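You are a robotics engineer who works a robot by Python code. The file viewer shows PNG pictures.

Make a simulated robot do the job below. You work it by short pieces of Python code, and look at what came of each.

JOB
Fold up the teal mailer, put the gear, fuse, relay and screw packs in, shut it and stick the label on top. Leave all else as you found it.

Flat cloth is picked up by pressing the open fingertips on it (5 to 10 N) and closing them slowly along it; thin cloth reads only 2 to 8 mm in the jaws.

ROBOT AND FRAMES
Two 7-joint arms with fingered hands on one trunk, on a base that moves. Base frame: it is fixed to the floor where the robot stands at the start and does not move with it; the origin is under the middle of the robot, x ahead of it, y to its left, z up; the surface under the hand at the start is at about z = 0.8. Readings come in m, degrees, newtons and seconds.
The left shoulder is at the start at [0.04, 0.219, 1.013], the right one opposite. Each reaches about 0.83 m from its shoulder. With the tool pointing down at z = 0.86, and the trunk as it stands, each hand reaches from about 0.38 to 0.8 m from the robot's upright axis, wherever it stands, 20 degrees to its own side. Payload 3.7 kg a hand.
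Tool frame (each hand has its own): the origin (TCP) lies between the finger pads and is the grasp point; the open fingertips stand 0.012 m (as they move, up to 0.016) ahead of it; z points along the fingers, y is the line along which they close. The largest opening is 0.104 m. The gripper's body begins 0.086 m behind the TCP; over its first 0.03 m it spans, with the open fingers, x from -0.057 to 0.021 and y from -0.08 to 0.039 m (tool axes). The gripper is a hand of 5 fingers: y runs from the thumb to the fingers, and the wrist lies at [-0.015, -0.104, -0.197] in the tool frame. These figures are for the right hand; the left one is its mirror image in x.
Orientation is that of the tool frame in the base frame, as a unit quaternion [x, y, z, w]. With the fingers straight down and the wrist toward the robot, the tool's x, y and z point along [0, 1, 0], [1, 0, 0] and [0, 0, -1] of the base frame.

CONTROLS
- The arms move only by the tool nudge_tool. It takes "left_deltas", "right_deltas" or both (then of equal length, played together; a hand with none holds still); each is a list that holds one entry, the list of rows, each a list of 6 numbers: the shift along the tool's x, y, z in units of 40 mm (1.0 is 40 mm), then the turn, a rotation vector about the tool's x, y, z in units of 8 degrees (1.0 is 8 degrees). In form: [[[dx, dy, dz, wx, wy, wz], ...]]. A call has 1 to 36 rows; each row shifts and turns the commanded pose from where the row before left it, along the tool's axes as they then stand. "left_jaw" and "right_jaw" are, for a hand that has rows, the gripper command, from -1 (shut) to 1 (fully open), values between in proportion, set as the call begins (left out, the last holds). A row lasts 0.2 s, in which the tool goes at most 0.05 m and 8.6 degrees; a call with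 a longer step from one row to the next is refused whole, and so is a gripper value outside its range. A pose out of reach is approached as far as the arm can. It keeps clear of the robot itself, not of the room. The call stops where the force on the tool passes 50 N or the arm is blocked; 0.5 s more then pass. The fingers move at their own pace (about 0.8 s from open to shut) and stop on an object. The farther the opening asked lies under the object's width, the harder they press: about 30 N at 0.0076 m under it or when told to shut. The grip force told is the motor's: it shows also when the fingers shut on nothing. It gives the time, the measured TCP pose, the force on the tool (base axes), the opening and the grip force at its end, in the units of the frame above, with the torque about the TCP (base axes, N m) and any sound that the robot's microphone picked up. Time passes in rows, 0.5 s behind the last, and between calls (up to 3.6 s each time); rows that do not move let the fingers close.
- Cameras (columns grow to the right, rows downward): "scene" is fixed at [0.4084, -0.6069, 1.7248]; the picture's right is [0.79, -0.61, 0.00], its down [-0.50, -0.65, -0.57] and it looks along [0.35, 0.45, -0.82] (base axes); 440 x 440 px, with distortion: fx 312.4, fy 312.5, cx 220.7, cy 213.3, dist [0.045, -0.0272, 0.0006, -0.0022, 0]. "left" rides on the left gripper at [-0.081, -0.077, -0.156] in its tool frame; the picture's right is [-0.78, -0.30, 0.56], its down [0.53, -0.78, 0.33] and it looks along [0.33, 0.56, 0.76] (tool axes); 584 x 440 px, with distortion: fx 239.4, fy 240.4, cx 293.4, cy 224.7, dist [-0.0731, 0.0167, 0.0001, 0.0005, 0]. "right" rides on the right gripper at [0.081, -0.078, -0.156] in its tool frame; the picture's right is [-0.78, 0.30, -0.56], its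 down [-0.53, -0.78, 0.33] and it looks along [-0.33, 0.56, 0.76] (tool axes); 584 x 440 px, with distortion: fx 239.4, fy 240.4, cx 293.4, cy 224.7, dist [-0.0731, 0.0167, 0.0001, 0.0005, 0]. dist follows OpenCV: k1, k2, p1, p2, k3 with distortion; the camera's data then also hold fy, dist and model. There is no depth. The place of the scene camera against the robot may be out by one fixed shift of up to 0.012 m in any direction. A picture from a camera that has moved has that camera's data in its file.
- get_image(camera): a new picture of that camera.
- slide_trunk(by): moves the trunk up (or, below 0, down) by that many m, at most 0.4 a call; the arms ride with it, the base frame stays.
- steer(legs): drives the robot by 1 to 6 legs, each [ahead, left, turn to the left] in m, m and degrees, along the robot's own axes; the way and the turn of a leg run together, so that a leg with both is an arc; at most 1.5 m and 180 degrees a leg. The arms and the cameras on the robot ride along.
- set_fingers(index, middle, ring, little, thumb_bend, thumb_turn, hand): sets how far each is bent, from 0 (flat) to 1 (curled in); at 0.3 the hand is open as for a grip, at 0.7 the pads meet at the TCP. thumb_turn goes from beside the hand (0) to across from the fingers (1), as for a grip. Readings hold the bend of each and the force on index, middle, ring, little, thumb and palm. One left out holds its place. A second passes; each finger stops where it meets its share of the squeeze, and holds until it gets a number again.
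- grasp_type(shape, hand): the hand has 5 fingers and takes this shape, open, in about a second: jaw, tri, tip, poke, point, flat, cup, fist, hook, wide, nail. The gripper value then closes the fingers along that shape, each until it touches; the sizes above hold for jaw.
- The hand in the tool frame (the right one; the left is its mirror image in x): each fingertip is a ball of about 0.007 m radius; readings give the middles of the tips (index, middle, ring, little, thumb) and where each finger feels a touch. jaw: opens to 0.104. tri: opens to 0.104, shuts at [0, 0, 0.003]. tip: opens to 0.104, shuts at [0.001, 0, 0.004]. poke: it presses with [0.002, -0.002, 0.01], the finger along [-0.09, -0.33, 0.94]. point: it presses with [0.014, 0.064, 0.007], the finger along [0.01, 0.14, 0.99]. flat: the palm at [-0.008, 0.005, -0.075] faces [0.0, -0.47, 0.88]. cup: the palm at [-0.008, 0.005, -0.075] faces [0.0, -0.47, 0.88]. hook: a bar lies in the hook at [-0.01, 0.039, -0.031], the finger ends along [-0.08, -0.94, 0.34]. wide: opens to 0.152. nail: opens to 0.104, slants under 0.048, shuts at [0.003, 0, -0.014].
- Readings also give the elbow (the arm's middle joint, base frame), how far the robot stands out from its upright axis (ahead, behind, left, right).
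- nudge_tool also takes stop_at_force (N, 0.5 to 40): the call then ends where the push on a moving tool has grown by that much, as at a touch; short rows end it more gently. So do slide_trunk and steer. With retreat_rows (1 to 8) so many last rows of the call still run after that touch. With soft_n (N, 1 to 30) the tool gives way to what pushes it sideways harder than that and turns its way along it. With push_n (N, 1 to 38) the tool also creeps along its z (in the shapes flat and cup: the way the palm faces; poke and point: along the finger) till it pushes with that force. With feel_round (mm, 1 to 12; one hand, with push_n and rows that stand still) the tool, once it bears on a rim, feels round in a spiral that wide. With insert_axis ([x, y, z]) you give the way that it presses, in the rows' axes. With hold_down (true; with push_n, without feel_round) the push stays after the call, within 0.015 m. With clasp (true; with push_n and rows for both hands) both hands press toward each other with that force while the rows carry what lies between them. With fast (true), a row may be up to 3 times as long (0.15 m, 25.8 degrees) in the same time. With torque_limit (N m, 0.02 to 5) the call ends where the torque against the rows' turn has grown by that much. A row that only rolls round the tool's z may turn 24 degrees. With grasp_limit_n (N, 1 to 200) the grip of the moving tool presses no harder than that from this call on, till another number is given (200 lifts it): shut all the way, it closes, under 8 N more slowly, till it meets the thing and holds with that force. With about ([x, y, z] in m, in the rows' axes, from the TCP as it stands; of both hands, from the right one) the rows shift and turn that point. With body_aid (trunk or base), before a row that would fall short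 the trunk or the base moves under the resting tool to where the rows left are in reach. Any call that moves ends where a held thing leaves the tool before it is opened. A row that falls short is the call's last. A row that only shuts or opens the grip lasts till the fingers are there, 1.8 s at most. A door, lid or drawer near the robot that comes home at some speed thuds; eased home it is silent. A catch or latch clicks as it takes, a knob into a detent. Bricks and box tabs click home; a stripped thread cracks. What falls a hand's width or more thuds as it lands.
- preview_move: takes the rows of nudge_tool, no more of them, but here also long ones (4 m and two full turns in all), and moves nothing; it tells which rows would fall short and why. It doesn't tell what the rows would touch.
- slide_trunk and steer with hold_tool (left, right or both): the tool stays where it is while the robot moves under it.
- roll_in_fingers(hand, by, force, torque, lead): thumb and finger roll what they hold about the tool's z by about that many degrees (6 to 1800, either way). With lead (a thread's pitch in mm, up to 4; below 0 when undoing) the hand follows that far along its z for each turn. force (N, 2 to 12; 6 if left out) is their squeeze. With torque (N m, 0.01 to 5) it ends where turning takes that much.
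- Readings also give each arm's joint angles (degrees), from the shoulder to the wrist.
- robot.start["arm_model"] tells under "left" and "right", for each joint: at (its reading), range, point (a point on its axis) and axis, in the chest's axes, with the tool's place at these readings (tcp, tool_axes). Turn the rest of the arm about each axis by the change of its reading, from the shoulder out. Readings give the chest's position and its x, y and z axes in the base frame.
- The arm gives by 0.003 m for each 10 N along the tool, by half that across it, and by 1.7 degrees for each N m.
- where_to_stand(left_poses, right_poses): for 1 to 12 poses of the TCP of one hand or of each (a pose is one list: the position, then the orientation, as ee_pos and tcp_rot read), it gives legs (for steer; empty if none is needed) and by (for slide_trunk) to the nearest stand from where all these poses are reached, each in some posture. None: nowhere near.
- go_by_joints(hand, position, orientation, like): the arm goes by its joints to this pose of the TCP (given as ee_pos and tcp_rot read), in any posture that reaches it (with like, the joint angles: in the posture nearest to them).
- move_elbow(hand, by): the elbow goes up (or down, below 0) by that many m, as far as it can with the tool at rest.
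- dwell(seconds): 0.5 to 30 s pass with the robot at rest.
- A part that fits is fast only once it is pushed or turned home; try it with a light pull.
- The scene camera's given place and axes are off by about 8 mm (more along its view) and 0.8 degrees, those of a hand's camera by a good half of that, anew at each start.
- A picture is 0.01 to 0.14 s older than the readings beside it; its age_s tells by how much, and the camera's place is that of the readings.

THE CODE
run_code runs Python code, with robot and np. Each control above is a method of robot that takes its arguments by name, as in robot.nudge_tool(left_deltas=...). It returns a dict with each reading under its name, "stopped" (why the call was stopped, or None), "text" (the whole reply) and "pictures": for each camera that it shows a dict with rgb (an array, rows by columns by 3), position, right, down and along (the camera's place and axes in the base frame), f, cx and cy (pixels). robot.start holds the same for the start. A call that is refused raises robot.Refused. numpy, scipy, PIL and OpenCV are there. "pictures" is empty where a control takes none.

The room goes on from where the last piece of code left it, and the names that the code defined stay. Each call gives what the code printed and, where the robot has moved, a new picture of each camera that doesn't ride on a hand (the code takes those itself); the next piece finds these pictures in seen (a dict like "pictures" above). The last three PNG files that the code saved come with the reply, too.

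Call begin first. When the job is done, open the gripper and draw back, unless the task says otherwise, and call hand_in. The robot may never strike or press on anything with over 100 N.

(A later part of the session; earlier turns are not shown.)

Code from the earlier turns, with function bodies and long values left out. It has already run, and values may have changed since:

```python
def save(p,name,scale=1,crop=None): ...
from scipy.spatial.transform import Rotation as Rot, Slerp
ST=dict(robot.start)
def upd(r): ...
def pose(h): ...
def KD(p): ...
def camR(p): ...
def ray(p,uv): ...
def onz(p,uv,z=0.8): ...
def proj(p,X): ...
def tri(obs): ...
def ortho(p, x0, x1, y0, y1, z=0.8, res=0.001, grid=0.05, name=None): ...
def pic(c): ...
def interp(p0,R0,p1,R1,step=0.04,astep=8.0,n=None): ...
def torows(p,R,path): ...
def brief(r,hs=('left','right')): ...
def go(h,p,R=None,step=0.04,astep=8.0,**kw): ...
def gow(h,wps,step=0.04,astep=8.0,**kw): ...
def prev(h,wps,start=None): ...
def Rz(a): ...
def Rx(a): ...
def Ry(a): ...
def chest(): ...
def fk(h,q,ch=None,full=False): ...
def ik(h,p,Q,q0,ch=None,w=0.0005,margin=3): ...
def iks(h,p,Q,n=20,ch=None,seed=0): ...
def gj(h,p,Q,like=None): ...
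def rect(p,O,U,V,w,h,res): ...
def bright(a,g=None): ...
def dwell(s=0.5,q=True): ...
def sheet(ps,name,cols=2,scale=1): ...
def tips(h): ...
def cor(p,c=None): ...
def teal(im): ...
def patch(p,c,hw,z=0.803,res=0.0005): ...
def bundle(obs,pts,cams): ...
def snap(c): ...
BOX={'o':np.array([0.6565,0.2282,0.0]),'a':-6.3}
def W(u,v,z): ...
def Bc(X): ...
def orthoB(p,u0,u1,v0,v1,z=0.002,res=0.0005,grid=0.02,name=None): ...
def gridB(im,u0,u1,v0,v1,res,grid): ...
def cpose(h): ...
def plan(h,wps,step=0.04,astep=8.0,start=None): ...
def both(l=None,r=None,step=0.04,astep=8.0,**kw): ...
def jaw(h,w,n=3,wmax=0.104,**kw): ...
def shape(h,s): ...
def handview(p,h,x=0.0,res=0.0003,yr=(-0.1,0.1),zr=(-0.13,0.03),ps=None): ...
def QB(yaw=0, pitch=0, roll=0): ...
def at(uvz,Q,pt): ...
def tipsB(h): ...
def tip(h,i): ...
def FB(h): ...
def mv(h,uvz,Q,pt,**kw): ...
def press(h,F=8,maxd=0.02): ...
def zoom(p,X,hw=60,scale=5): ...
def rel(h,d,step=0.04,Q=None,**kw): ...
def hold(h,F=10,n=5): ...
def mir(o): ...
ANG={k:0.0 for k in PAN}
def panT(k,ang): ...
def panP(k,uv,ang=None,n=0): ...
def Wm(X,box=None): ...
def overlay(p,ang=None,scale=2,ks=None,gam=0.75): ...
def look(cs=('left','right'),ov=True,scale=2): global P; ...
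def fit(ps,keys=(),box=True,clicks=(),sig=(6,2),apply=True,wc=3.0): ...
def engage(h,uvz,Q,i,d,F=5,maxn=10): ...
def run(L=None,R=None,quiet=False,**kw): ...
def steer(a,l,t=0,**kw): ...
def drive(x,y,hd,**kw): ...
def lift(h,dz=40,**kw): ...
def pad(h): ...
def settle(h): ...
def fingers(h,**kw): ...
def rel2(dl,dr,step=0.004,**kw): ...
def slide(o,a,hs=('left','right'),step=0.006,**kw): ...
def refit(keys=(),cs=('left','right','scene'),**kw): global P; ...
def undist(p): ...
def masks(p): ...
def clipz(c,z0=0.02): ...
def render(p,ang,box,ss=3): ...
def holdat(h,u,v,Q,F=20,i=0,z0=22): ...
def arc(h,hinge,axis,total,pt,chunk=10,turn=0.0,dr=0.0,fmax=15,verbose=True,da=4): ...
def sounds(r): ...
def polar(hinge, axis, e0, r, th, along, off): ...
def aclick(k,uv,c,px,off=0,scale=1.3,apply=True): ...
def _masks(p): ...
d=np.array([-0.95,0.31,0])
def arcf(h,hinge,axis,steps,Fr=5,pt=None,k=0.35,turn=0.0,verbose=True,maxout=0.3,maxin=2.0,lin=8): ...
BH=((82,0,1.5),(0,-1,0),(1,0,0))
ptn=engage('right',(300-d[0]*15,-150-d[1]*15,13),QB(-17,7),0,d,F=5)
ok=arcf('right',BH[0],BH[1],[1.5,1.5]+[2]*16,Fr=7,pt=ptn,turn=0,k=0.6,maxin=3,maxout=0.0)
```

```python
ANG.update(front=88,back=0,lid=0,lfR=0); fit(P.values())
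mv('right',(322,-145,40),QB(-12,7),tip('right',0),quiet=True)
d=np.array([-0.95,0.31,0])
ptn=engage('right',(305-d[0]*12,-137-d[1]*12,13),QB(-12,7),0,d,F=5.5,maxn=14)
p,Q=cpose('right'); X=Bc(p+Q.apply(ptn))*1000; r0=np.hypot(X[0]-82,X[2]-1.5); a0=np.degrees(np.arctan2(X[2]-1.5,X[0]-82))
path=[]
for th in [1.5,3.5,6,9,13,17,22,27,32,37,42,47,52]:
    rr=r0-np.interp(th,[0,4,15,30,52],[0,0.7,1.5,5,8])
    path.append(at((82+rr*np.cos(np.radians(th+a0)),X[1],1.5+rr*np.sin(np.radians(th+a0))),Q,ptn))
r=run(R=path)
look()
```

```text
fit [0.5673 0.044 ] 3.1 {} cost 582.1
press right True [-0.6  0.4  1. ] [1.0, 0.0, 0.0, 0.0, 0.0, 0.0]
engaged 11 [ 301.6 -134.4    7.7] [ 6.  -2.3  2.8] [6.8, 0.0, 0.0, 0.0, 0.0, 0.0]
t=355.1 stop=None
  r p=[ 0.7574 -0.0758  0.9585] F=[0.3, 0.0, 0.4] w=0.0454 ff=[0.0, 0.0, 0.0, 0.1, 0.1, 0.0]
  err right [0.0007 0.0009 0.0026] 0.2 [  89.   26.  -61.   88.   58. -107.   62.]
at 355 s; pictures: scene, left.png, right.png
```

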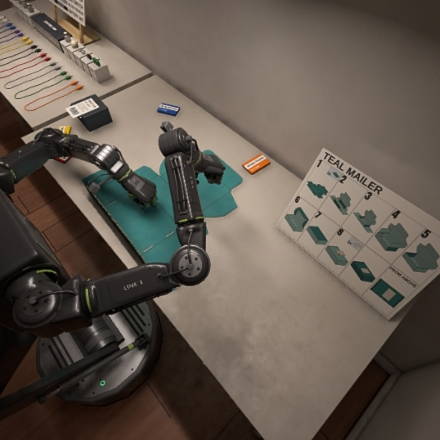

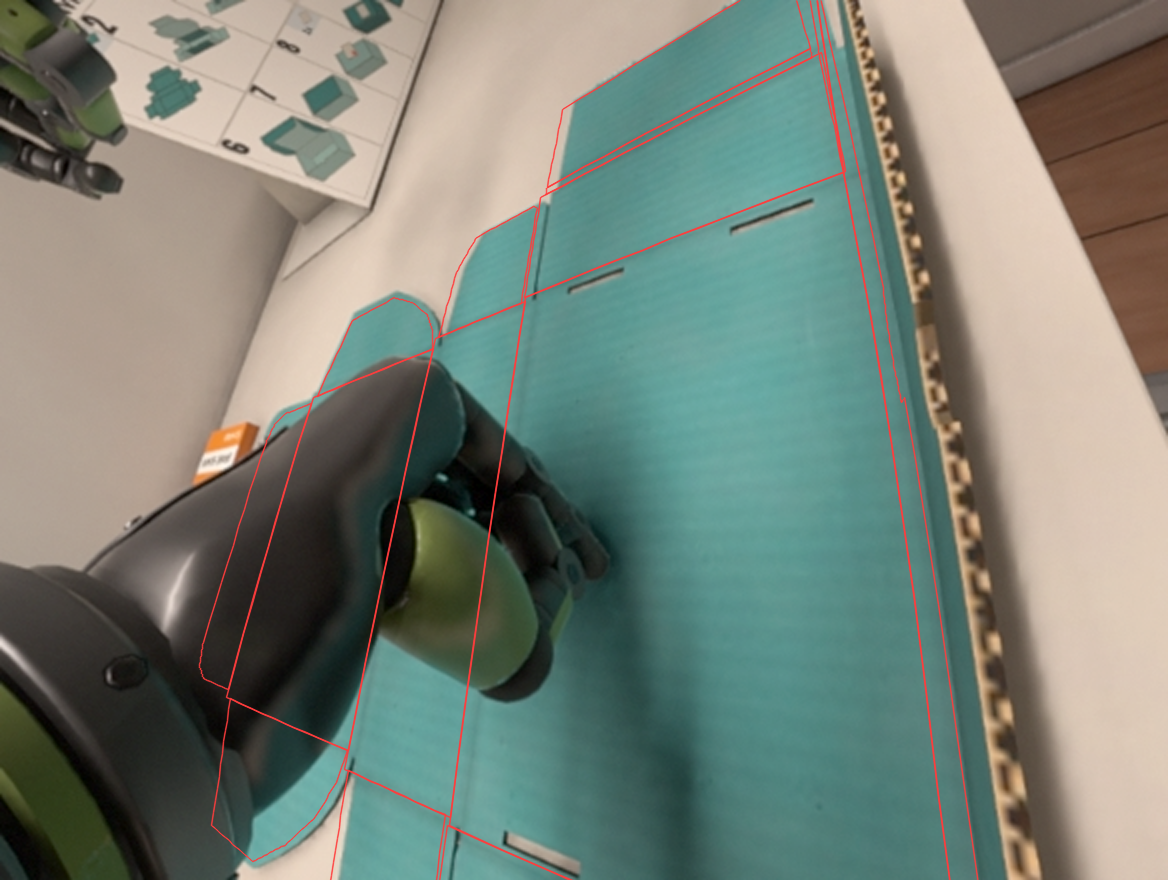

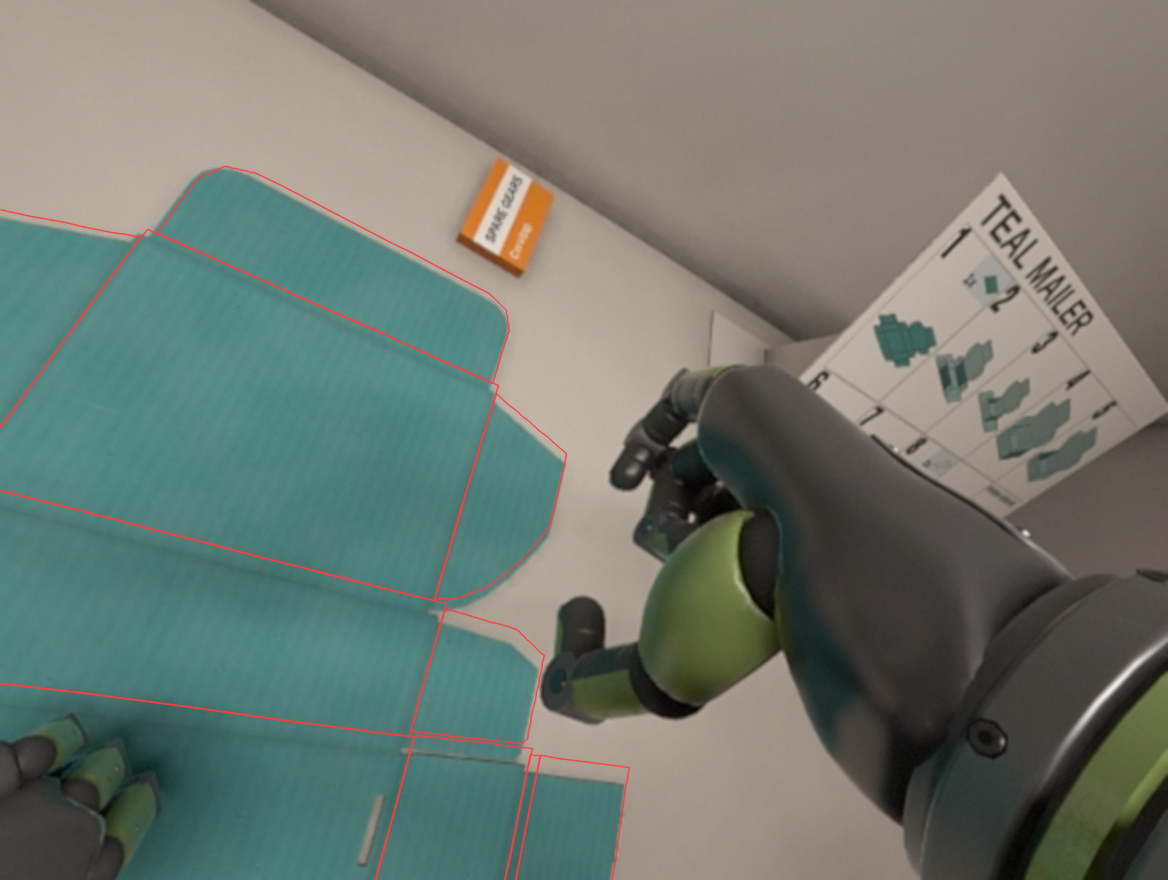

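```python
BOX['o']=np.array([0.559,0.043,0]); ANG.update(front=86,back=1,lid=3)
refit(['front','back','lid','tuck'],sig=(2,1.2))
print(panP('tuck',(391,0)),panP('lfR',(289,-183)))
```

```text
fit [0.5584 0.0458] 2.68 {'front': np.float64(92.1), 'back': np.float64(0.7), 'lid': np.float64(0.8), 'tuck': np.float64(-1.4)} cost 2448.1
[[390.9347   0.       7.0167]] [[ 288.946  -183.        6.0055]]
at 355 s; pictures: a.png
```

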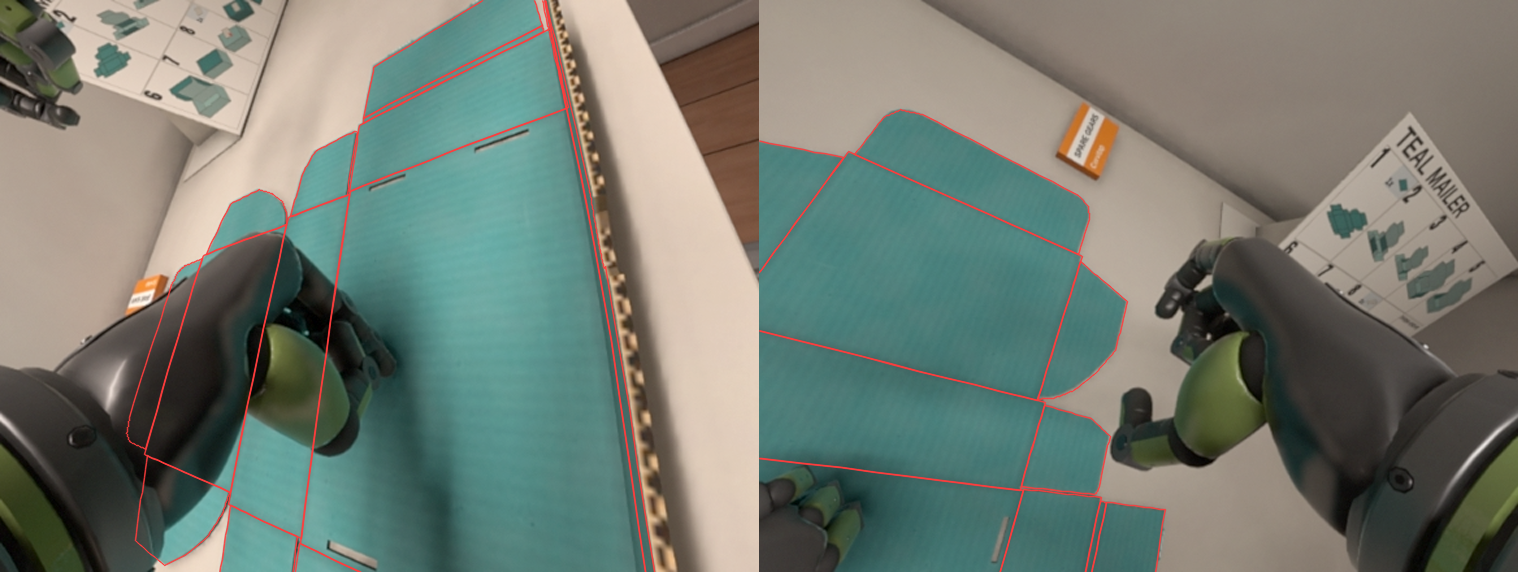

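```python
ANG.update(front=88,back=0.5,lid=0.5,tuck=0)
lift('left',25); lift('left',110)
both(at((120,110,150),QB(-30),tip('left',0)),at((120,-110,150),QB(25),tip('right',0)),quiet=True)
shape('left','nail'); jaw('left',0.045,n=5,quiet=True); settle('left')
drive(-0.04,0.0,4.8)
QL=QB(-25);QR=QB(25)
both(at((-58,90,120),QL,tip('left',0)),at((-58,-90,120),QR,tip('right',0)))
refit()
both(at((-58,90,66),QL,tip('left',0)),at((-58,-90,66),QR,tip('right',0)),step=0.015)
both(at((-77,90,66),QL,tip('left',0)),at((-77,-90,66),QR,tip('right',0)),step=0.006,quiet=True)
slide((0.476,0.040),4.8)
refit()
```

```text
base [-0.036, 0.0021, 4.9] None
t=366.2 stop=None
  l p=[0.467  0.1448 0.9061] F=[0.5, -1.0, -0.8] w=0.0433 ff=[0.0, 0.0, 0.1, 0.0, 0.1, 0.0]
  r p=[ 0.4739 -0.0616  0.907 ] F=[-0.2, -0.6, -0.6] w=0.0454 ff=[0.0, 0.0, 0.1, 0.1, 0.0, 0.0]
  err left [-0.0025 -0.0002 -0.0005] 0.4 [ 80.  37. -60. 106.  66. -85.  35.]
  err right [-0.0038 -0.      0.0004] 0.4 [ 79.  38. -59. 110.  63. -88.  41.]
fit [0.5592 0.0472] 2.57 {} cost 231.2
t=367.5 stop=None
  l p=[0.4677 0.1458 0.8543] F=[-0.4, -0.7, 5.0] w=0.0433 ff=[0.0, 4.4, 0.0, 0.0, 0.0, 0.0]
  r p=[ 0.4757 -0.0615  0.856 ] F=[-0.6, 0.3, 1.8] w=0.0454 ff=[0.0, 2.0, 0.1, 0.0, 0.0, 0.0]
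  err left [-0.0028 -0.0007  0.0017] 0.4 [ 73.  39. -62. 108.  60. -80.  36.]
  err right [-0.0025 -0.0014  0.0034] 0.5 [ 72.  39. -61. 111.  57. -83.  42.]
t=372.1 stop=None
  l p=[0.363  0.1339 0.8525] F=[-0.3, 1.0, 0.9] w=0.0438 ff=[0.3, 0.5, 0.0, 0.1, 0.1, 0.1]
  r p=[ 0.3788 -0.0723  0.8521] F=[0.3, -0.5, 0.5] w=0.0460 ff=[0.3, 0.0, 0.0, 0.1, 0.0, 0.0]
  err left [-0.0016 -0.0003 -0.0001] 0.2 [ 71.  44. -61. 131.  58. -89.  53.]
  err right [-0.0016 -0.0004 -0.0005] 0.3 [ 69.  46. -59. 132.  59. -89.  52.]
fit [0.4919 0.0431] 4.52 {} cost 329.1
at 372 s; pictures: scene, a.png
```

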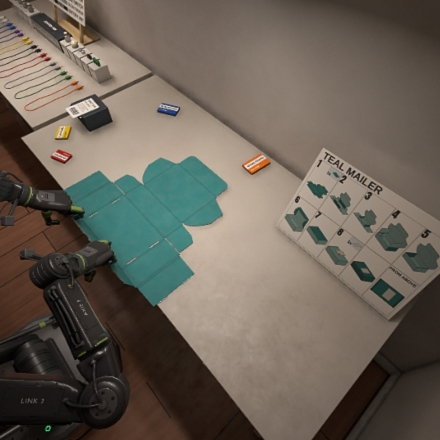

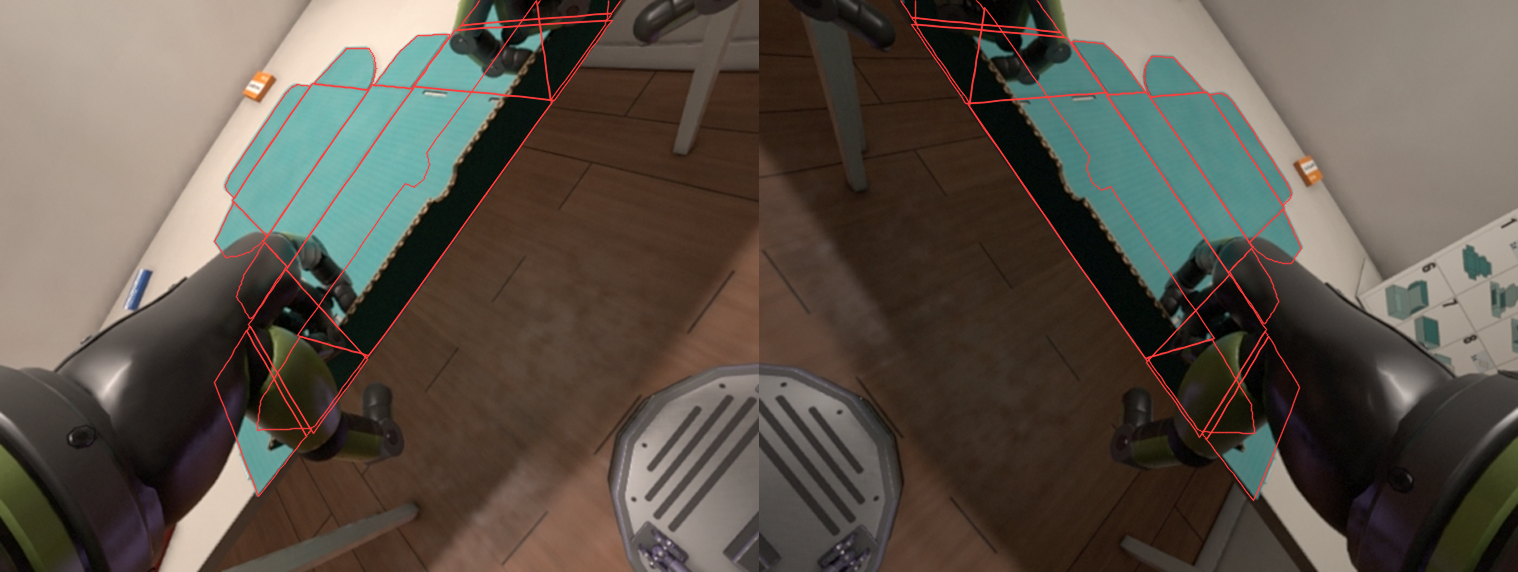

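```python
slide((0.478,0.0419),4.6)
rel2((18,0,4),(18,0,4),quiet=True); rel2((0,0,70),(0,0,70),step=0.02,quiet=True)
refit(['front'])
```

```text
t=373.2 stop=None
  l p=[0.3492 0.1329 0.8536] F=[-0.7, 0.4, 0.9] w=0.0439 ff=[0.2, 0.7, 0.0, 0.1, 0.1, 0.1]
  r p=[ 0.3642 -0.0741  0.8539] F=[-0.5, 0.5, -0.4] w=0.0460 ff=[0.3, 0.0, 0.0, 0.0, 0.0, 0.1]
  err left [-0.0013 -0.      0.001 ] 0.2 [ 70.  45. -61. 134.  58. -90.  55.]
  err right [-0.0024 -0.0009  0.0013] 0.3 [ 69.  46. -59. 135.  59. -90.  54.]
fit [0.4803 0.0426] 4.45 {'front': np.float64(78.8)} cost 212.5
at 376 s; pictures: scene, a.png
```

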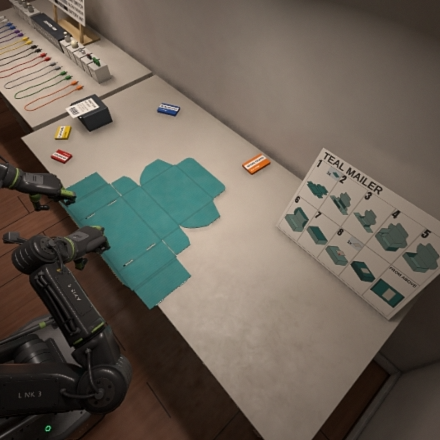

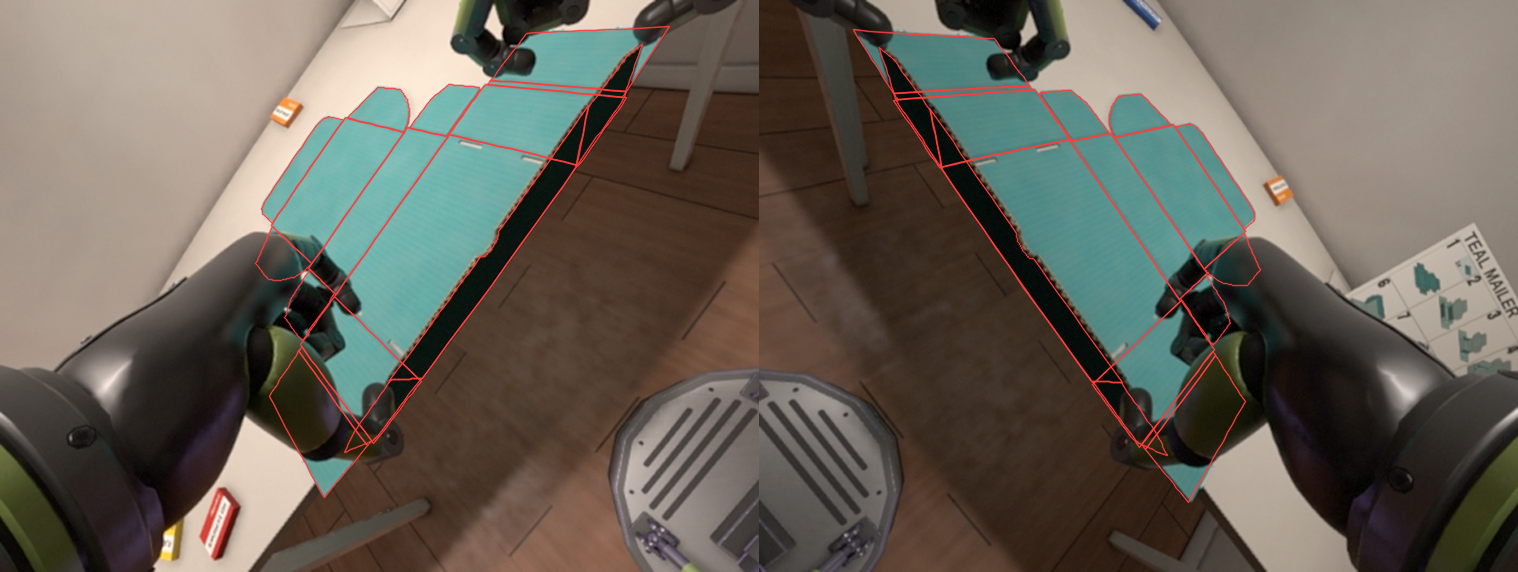

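```python
both(at((-60,250,130),QB(-50),tip('left',0)),at((0,-140,150),QB(0),tip('right',0)),quiet=True)
shape('left','poke'); settle('left')
drive(0.11,0.02,4.8)
QL=QB(-55)
tl=at((-70,245,30),QL,tip('left',0)); tr=at((335,-140,90),QB(-10,12),tip('right',0))
for h,t in(('left',tl),('right',tr)):
    q,e=ik(h,*t,ST[h+'_joint angles']);print(q.round(),e,fk(h,q,full=True)[2][3])
both(at((-70,245,110),QL,tip('left',0)),tr)
go('left',*tl)
refit()
```

```text
base [0.1085, 0.0198, 4.9] None
[ 58.  93. -54. 140. 100. -55. -10.] 2.565382963094204e-06 [0.1102 0.5569 1.0235]
[ 90.  13. -67.  44.  58. -87.  38.] 6.445321307231552e-06 [ 0.4856 -0.2214  1.0224]
t=385.0 stop=None
  l p=[0.3931 0.2836 0.9138] F=[-0.1, -0.5, -0.1] w=0.0000 ff=[0.1, 0.1, 0.0, 0.0, 0.0, 0.0]
  r p=[ 0.7915 -0.0709  0.8833] F=[-0.3, -0.3, 0.2] w=0.0455 ff=[0.1, 0.0, 0.0, 0.0, 0.0, 0.0]
  err left [-0.0004  0.0009  0.0001] 0.2 [ 60.  88. -35. 137. 111. -71.  -4.]
  err right [-0.0007 -0.0026 -0.    ] 0.2 [ 89.  14. -65.  46.  56. -88.  38.]
t=385.8 stop=None
  l p=[0.3944 0.2834 0.8342] F=[-1.3, -0.2, -0.2] w=0.0000 ff=[0.0, 0.0, 0.0, 0.1, 0.0, 0.0]
  err left [0.0009 0.0007 0.0005] 0.1 [ 49.  92. -45. 140. 100. -55.  -9.]
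fit [0.4812 0.0432] 4.49 {} cost 540.8
at 386 s; pictures: scene, a.png
```

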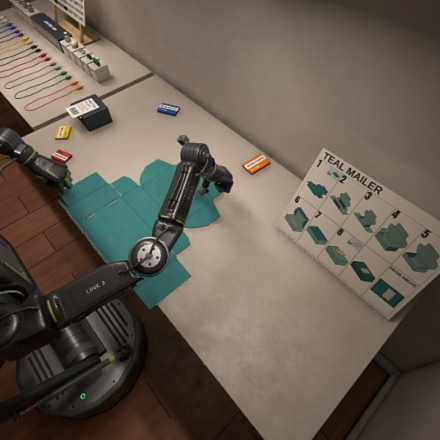

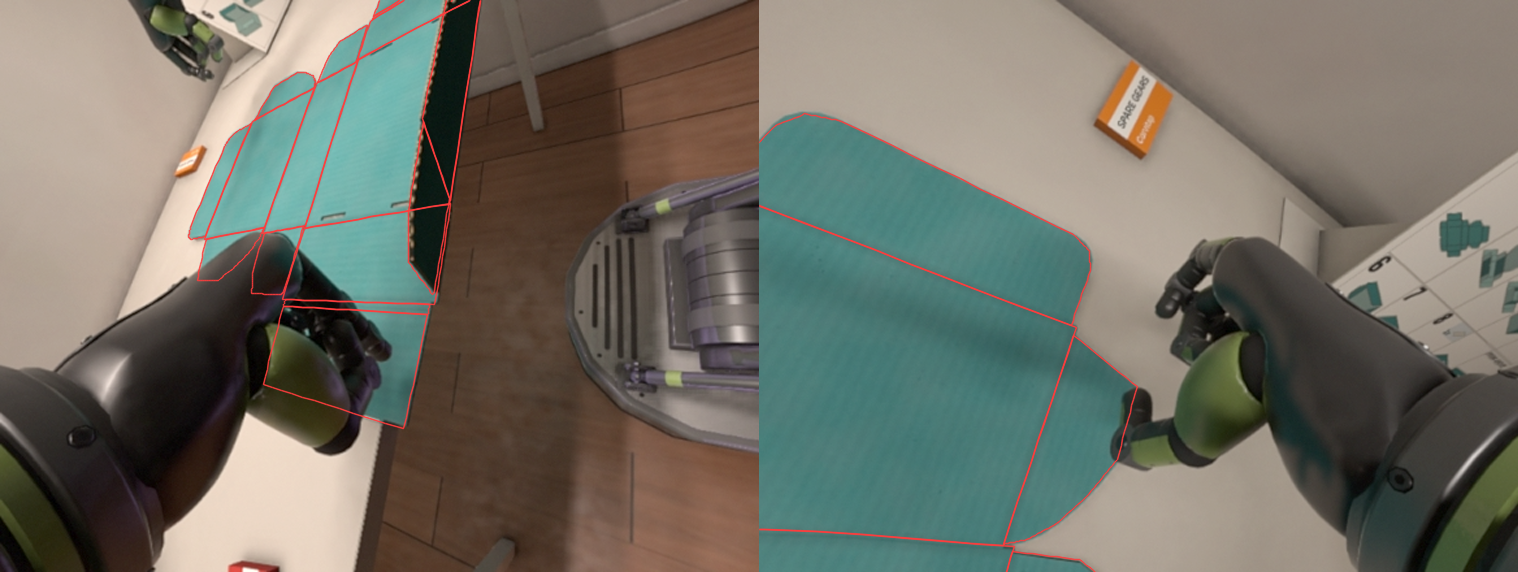

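```python
mv('left',(-73,245,12),QL,tip('left',0),quiet=True)
for k in range(8):
    rel('left',(0,0,-1.3),quiet=True)
    fit([snap('right')],['back'],box=False,sig=(4,))
    zf=panP('lfR',(304,-138))[0,2]; print(tipsB('left')[0],FB('left'),'flap z',round(zf))
    if zf>28 or FB('left')[2]>16: break
look()
```

```text
fit [0.4812 0.0432] 4.49 {'back': np.float64(0.9)} cost 42.8
[-72.4 245.8  11.8] [ 0.6 -1.1 -0.3] flap z 6
fit [0.4812 0.0432] 4.49 {'back': np.float64(0.9)} cost 43.0
[-71.6 245.6   9.3] [ 0.5 -0.3  0.2] flap z 6
fit [0.4812 0.0432] 4.49 {'back': np.float64(0.9)} cost 40.7
[-71.5 245.1   8.6] [0.8 0.  4.5] flap z 6
fit [0.4812 0.0432] 4.49 {'back': np.float64(0.6)} cost 40.1
[-72.  245.2  10.2] [-0.1 -2.1  9. ] flap z 5
fit [0.4812 0.0432] 4.49 {'back': np.float64(0.6)} cost 42.7
[-71.9 245.   10.1] [ 0.2 -0.9  9.8] flap z 5
fit [0.4812 0.0432] 4.49 {'back': np.float64(2.4)} cost 44.2
[-70.7 246.6  10.1] [ 0.7  0.2 10.9] flap z 12
fit [0.4812 0.0432] 4.49 {'back': np.float64(15.8)} cost 91.1
[-71.9 244.    8. ] [-0.9 -0.1 10.4] flap z 63
at 391 s; pictures: scene, left.png, right.png
```

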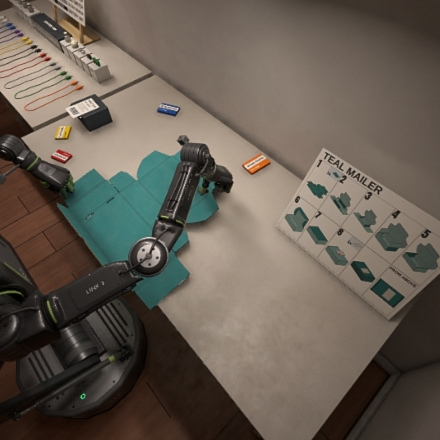

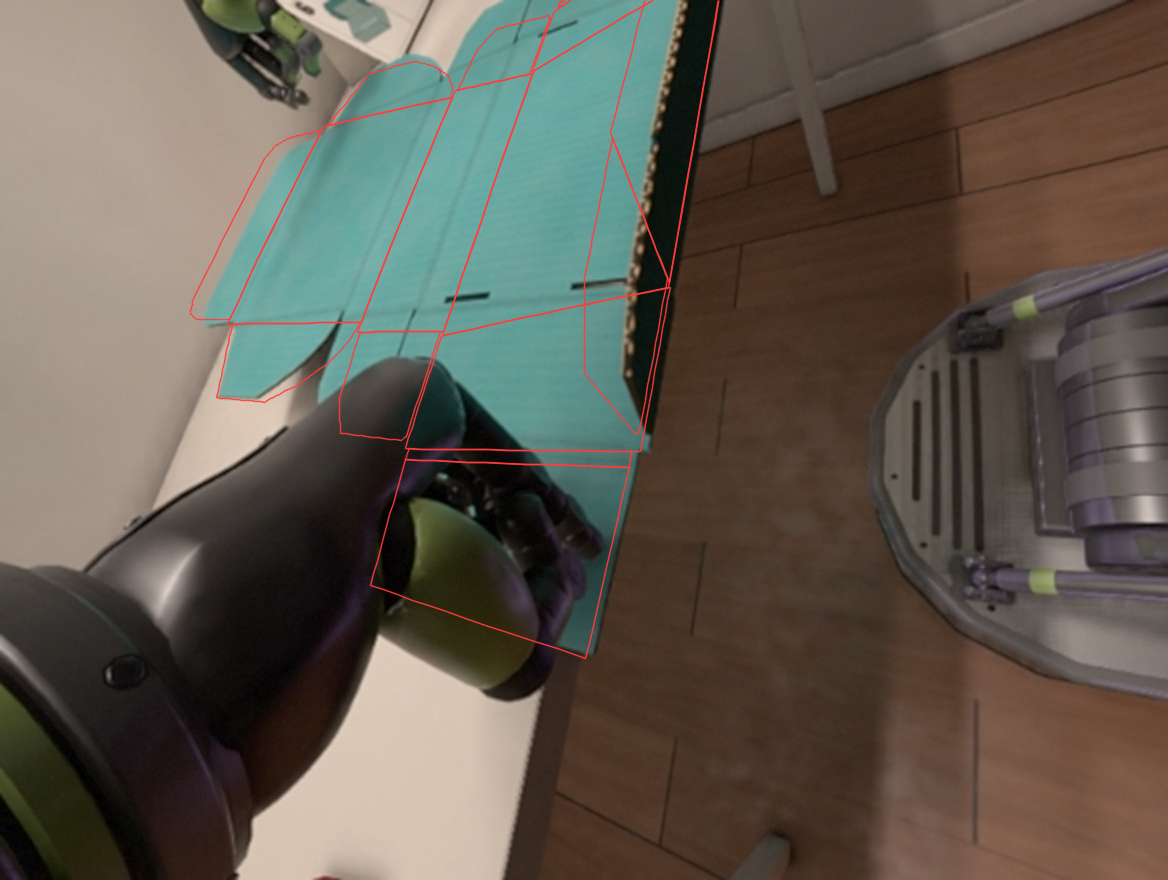

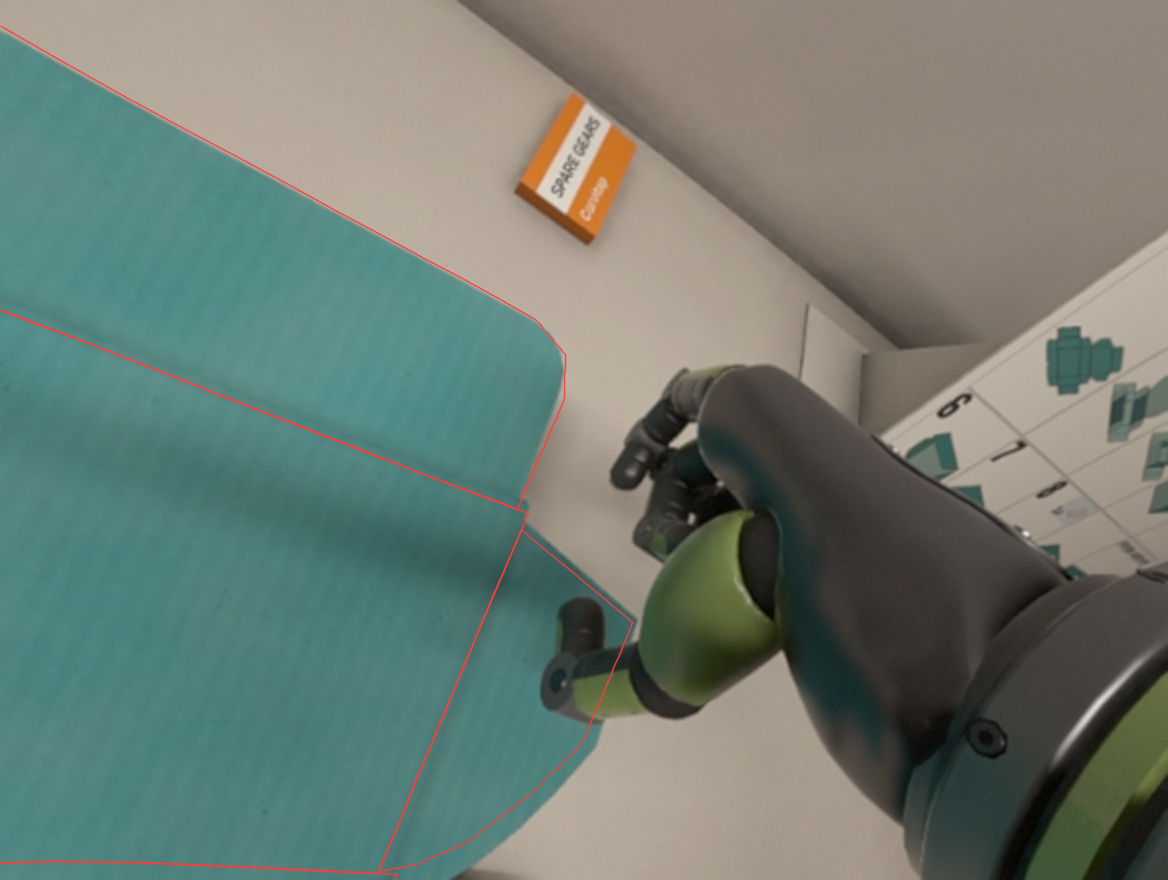

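```python
rel('right',(0,-20,50),quiet=True)
shape('right','hook'); settle('right'); print(ST['right_fingertips'],ST['right_bend'],FB('left'))
p=snap('left'); sheet([handview(p,'right',res=0.0004),zoom(snap('right'),tips('right')[0],100,2)],'a.png')
fit([snap('right')],['back'],box=False,sig=(4,));print(panP('lfR',(304,-138)))
```

```text
[[0.0081, 0.0332, -0.0154], [-0.0115, 0.0364, -0.0108], [-0.0282, 0.0306, -0.0164], [-0.047, 0.0215, -0.0298], [0.0501, 0.0476, -0.0423]] [0.59, 0.52, 0.58, 0.67, 0.76, 0.13] [-2.3  1.9 10.7]
fit [0.4812 0.0432] 4.49 {'back': np.float64(14.9)} cost 45.0
[[ 296.2407 -138.       59.6726]]
at 395 s; pictures: scene, a.png
```

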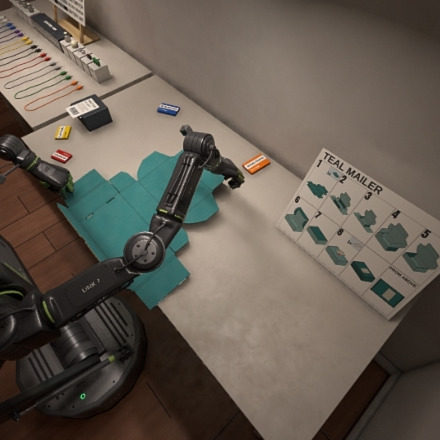

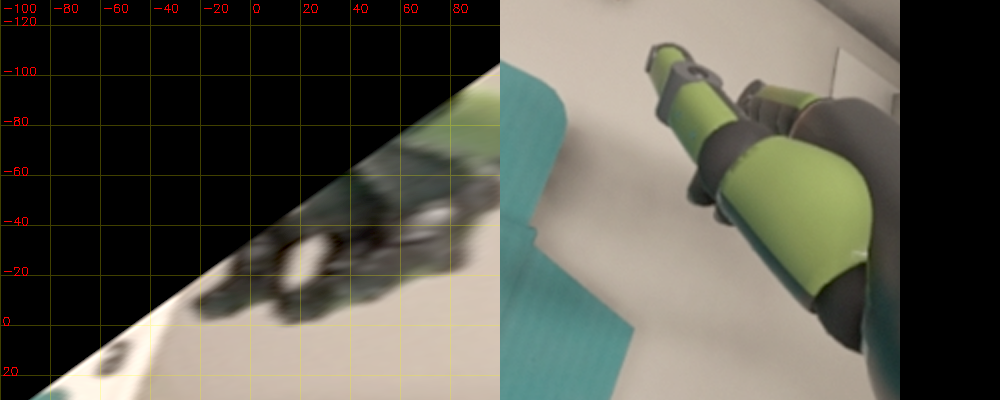

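```python
fingers('right',thumb_turn=1.0,thumb_bend=0.0,ring=0.35,little=0.3); print(ST['right_fingertips'])
QR=QB(-8,10); t0=tip('right',0)
mv('right',(328,-130,110),QR,t0)
fit([snap('right')],['back'],box=False,sig=(4,));e=panP('lfR',(307,-130))[0];print(e,FB('left'))
if e[2]>45:
    gow('right',[at((328,-130,e[2]-14),QR,t0)+(0.015,),at((e[0]-11,-130,e[2]-15),QR,t0)+(0.008,)])
print(tipsB('right'))
look()
```

```text
[[0.0081, 0.0332, -0.0154], [-0.0115, 0.0364, -0.0108], [-0.027, 0.053, 0.0003], [-0.0467, 0.0532, -0.0173], [0.0017, -0.0788, -0.0074]]
t=400.3 stop=None
  r p=[ 0.7843 -0.0688  0.901 ] F=[0.3, -0.8, 0.0] w=0.0968 ff=[0.0, 0.0, 0.0, 0.0, 0.1, 0.0]
  err right [ 0.0017 -0.0021 -0.0006] 0.1 [ 91.  16. -67.  52.  59. -88.  40.]
fit [0.4812 0.0432] 4.49 {'back': np.float64(13.2)} cost 64.3
[ 300.7939 -130.       53.9725] [-2.8  2.8 12. ]
t=403.1 stop=None
  r p=[ 0.7446 -0.0707  0.8287] F=[-0.3, 0.1, -0.3] w=0.0968 ff=[0.0, 0.0, 0.1, 0.0, 0.1, 0.1]
  err right [ 0.0001 -0.001  -0.0019] 0.3 [ 81.  24. -67.  71.  55. -88.  50.]
[[ 289.8 -131.2   37.2]
 [ 289.4 -150.9   32. ]
 [ 301.5 -168.2   18.2]
 [ 302.  -187.3   35.4]
 [ 178.3 -121.7   48.5]]
at 403 s; pictures: scene, left.png, right.png
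```

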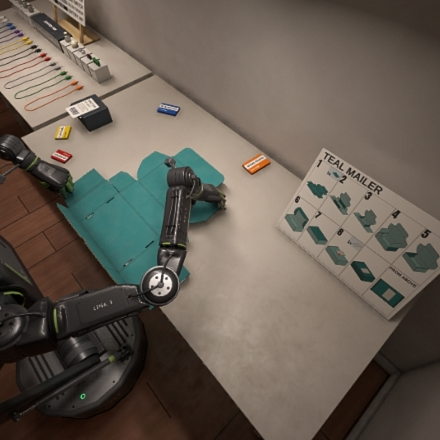

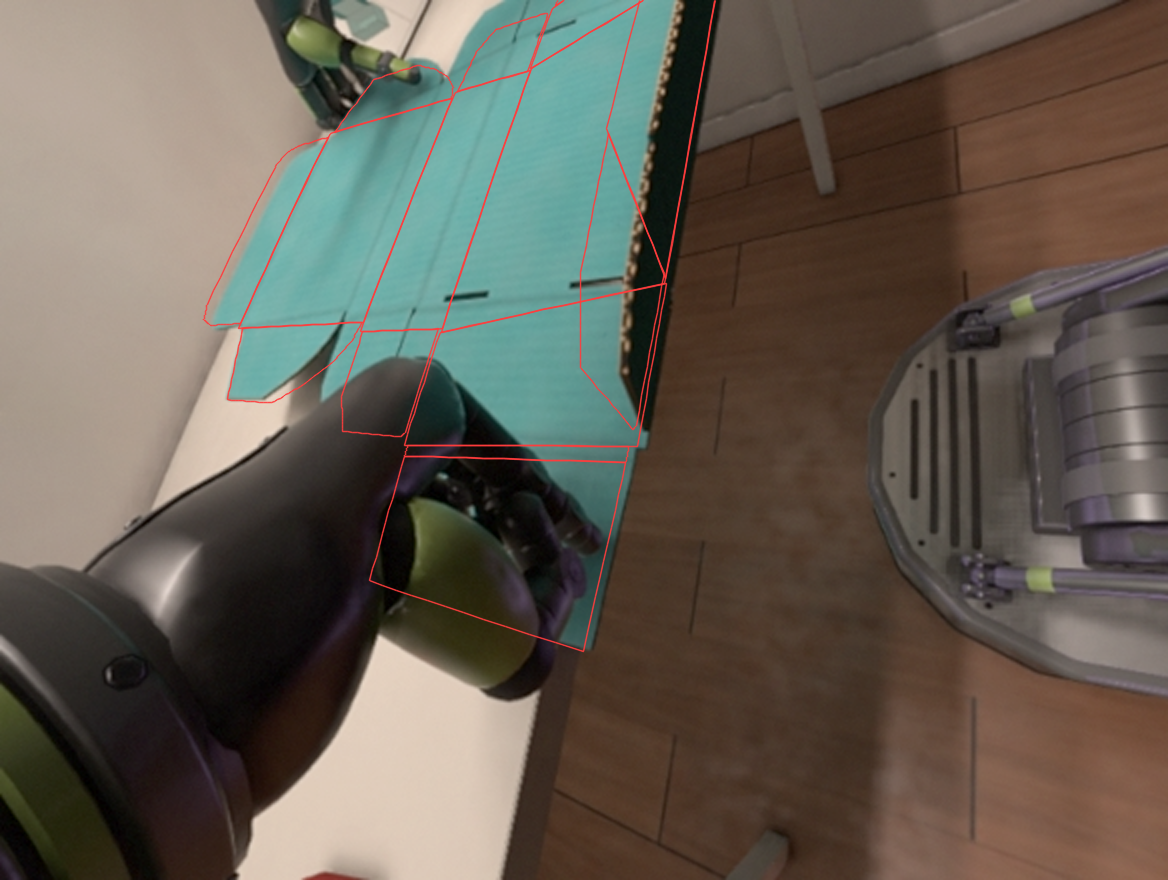

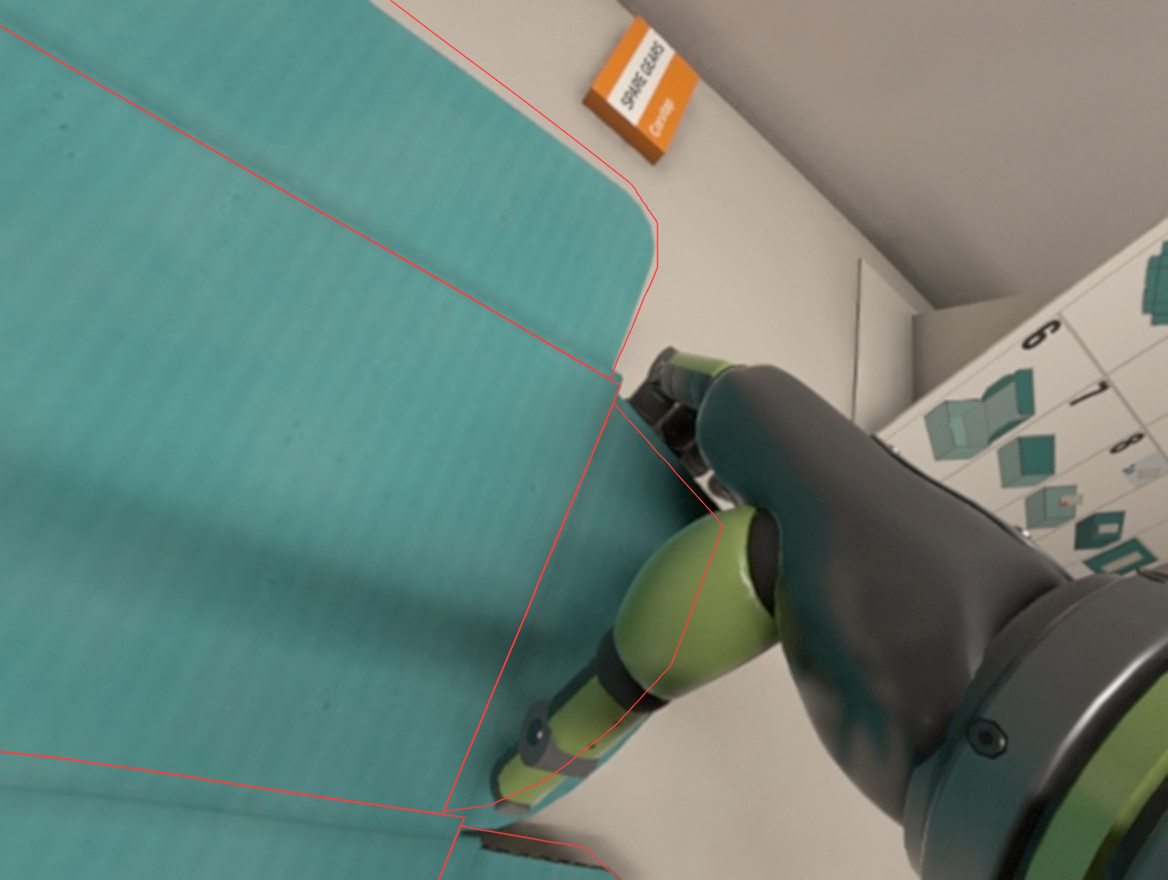

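```python
rel('right',(0,0,5),quiet=True)
rel('left',(0,0,14),step=0.002,quiet=True); print(FB('left'),FB('right'),ST['right_finger forces'])
QL=QB(-65)
gow('left',[at((-70,245,125),QL,tip('left',0)),at((15,25,125),QL,tip('left',0)),at((15,25,40),QL,tip('left',0))],quiet=True)
mv('left',(15,25,12),QL,tip('left',0),step=0.004,quiet=True); press('left',4); hold('left',18,6)
print(FB('right'),ST['right_finger forces'])
refit(['back','lid'])
```

```text
[-0.7 -0.8 -0.3] [-0.8  0.5 -1.1] [0.5, 0.0, 0.0, 0.1, 0.0, 0.0]
press left True [-0.3  1.7  2.2] [2.5, 0.0, 0.1, 0.1, 0.0, 0.0]
hold left [-2.3 -2.3 18.2] [17.6, 0.1, 0.0, 0.0, 0.0, 0.0] None
[ 1.  -0.2 -0.7] [0.6, 0.0, 0.0, 0.0, 0.0, 0.0]
fit [0.4805 0.0428] 4.43 {'back': np.float64(7.4), 'lid': np.float64(9.9)} cost 954.0
at 414 s; pictures: scene, a.png
```

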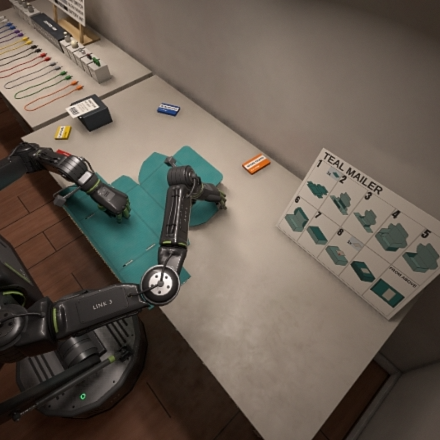

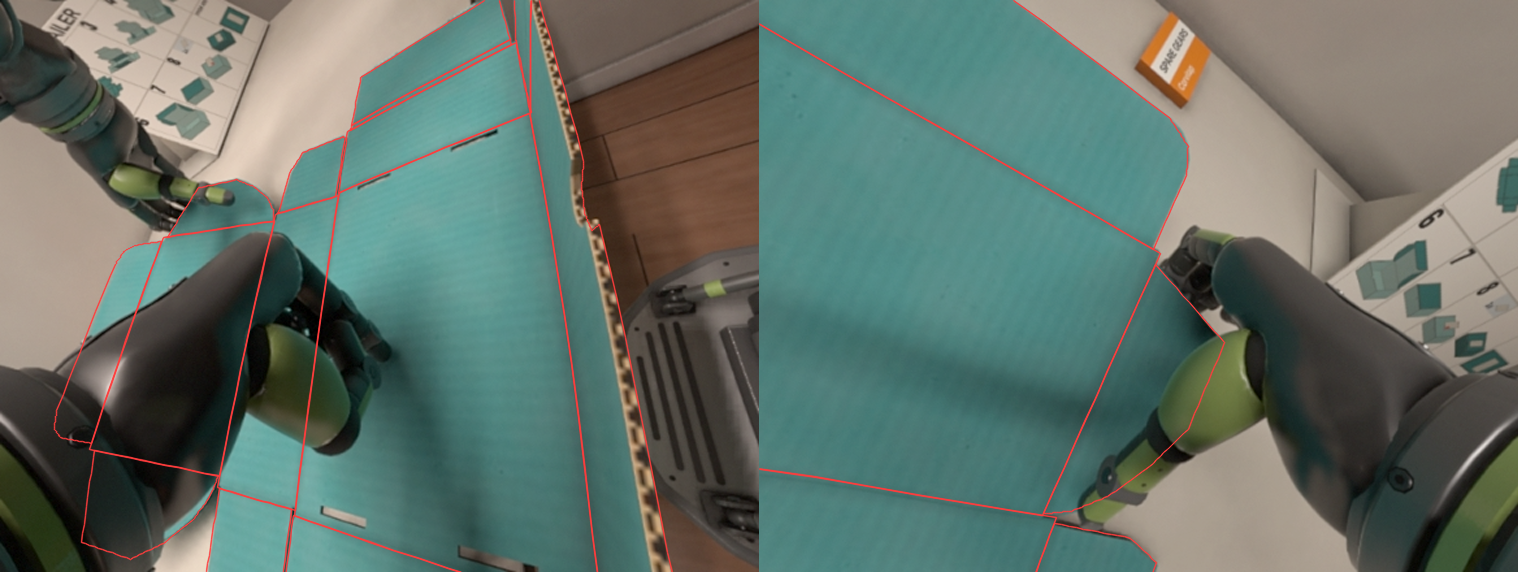

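```python
arc('right',BH[0],BH[1],27,t0,chunk=9,dr=-4)
ANG.update(back=28,lid=20)
refit(['back','lid','lfR'])
```

```text
+9 [ 280. -129.   76.] Fr 0.2 Ft -1.6 [1.3, 0.0, 0.0, 0.1, 0.1, 0.0] oth [-1.4 -2.6 19.6] err 2  
+18 [ 265. -129.  105.] Fr 1.0 Ft -1.4 [1.6, 0.0, 0.1, 0.0, 0.1, 0.2] oth [-0.9 -0.8 17.6] err 3  
+27 [ 246. -129.  132.] Fr -0.2 Ft -1.7 [1.7, 0.1, 0.1, 0.0, 0.0, 0.0] oth [-3.2  0.5 18.8] err 2  
fit [0.4802 0.0422] 4.63 {'back': np.float64(28.0), 'lid': np.float64(19.9), 'lfR': np.float64(1.9)} cost 609.3
at 417 s; pictures: scene, a.png
```

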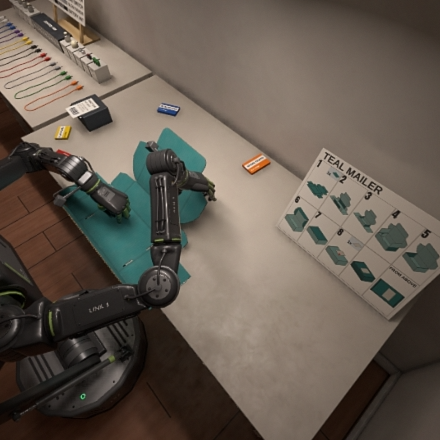

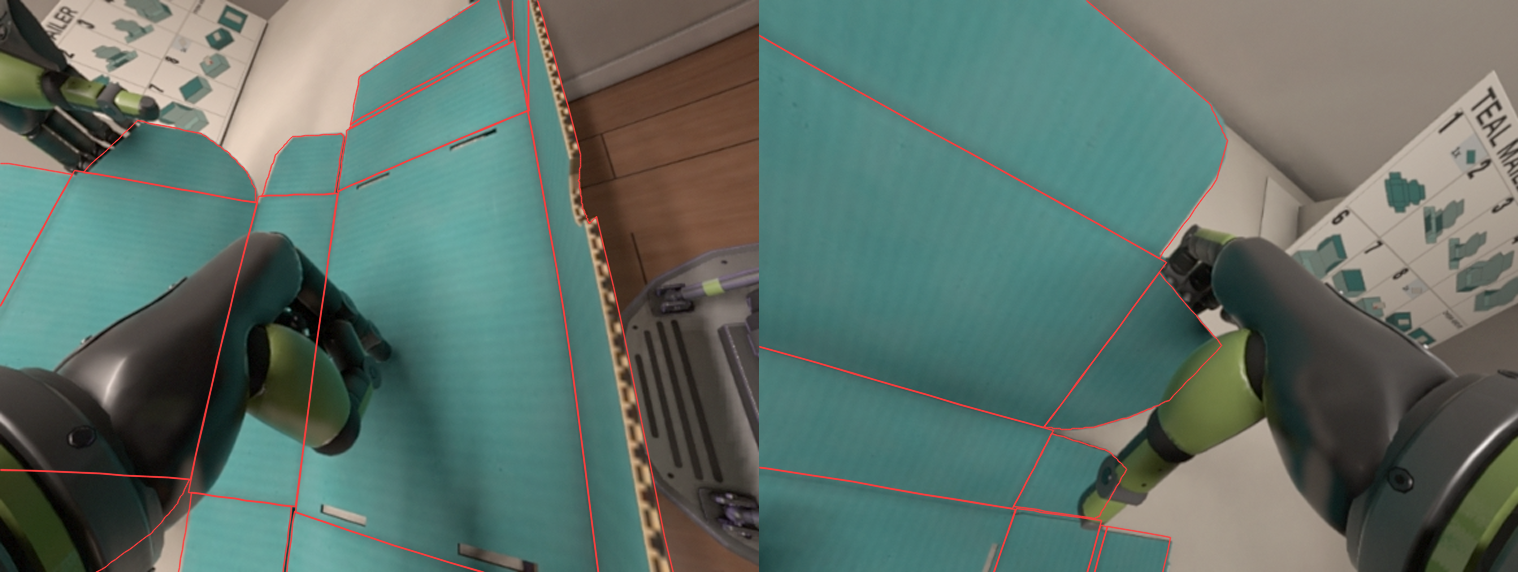

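```python
arc('right',BH[0],BH[1],45,t0,chunk=15,dr=0,turn=0.25)
ANG.update(back=74,lid=17)
refit(['back','lid','lfR'])
```

```text
+15 [ 206. -130.  169.] Fr 1.1 Ft -1.0 [1.4, 0.1, 0.0, 0.0, 0.0, 0.1] oth [-1.5 -0.5 19.5] err 2  
+30 [ 158. -130.  196.] Fr -0.3 Ft -1.8 [1.4, 0.0, 0.1, 0.0, 0.0, 0.0] oth [-1.4 -2.4 17.7] err 2  
+45 [ 106. -130.  209.] Fr 1.0 Ft -0.8 [1.2, 0.2, 0.1, 0.1, 0.0, 0.0] oth [ 1.4 -4.  14.4] err 2  
fit [0.4826 0.0422] 4.18 {'back': np.float64(71.7), 'lid': np.float64(21.2), 'lfR': np.float64(1.9)} cost 712.7
at 421 s; pictures: scene, a.png
```

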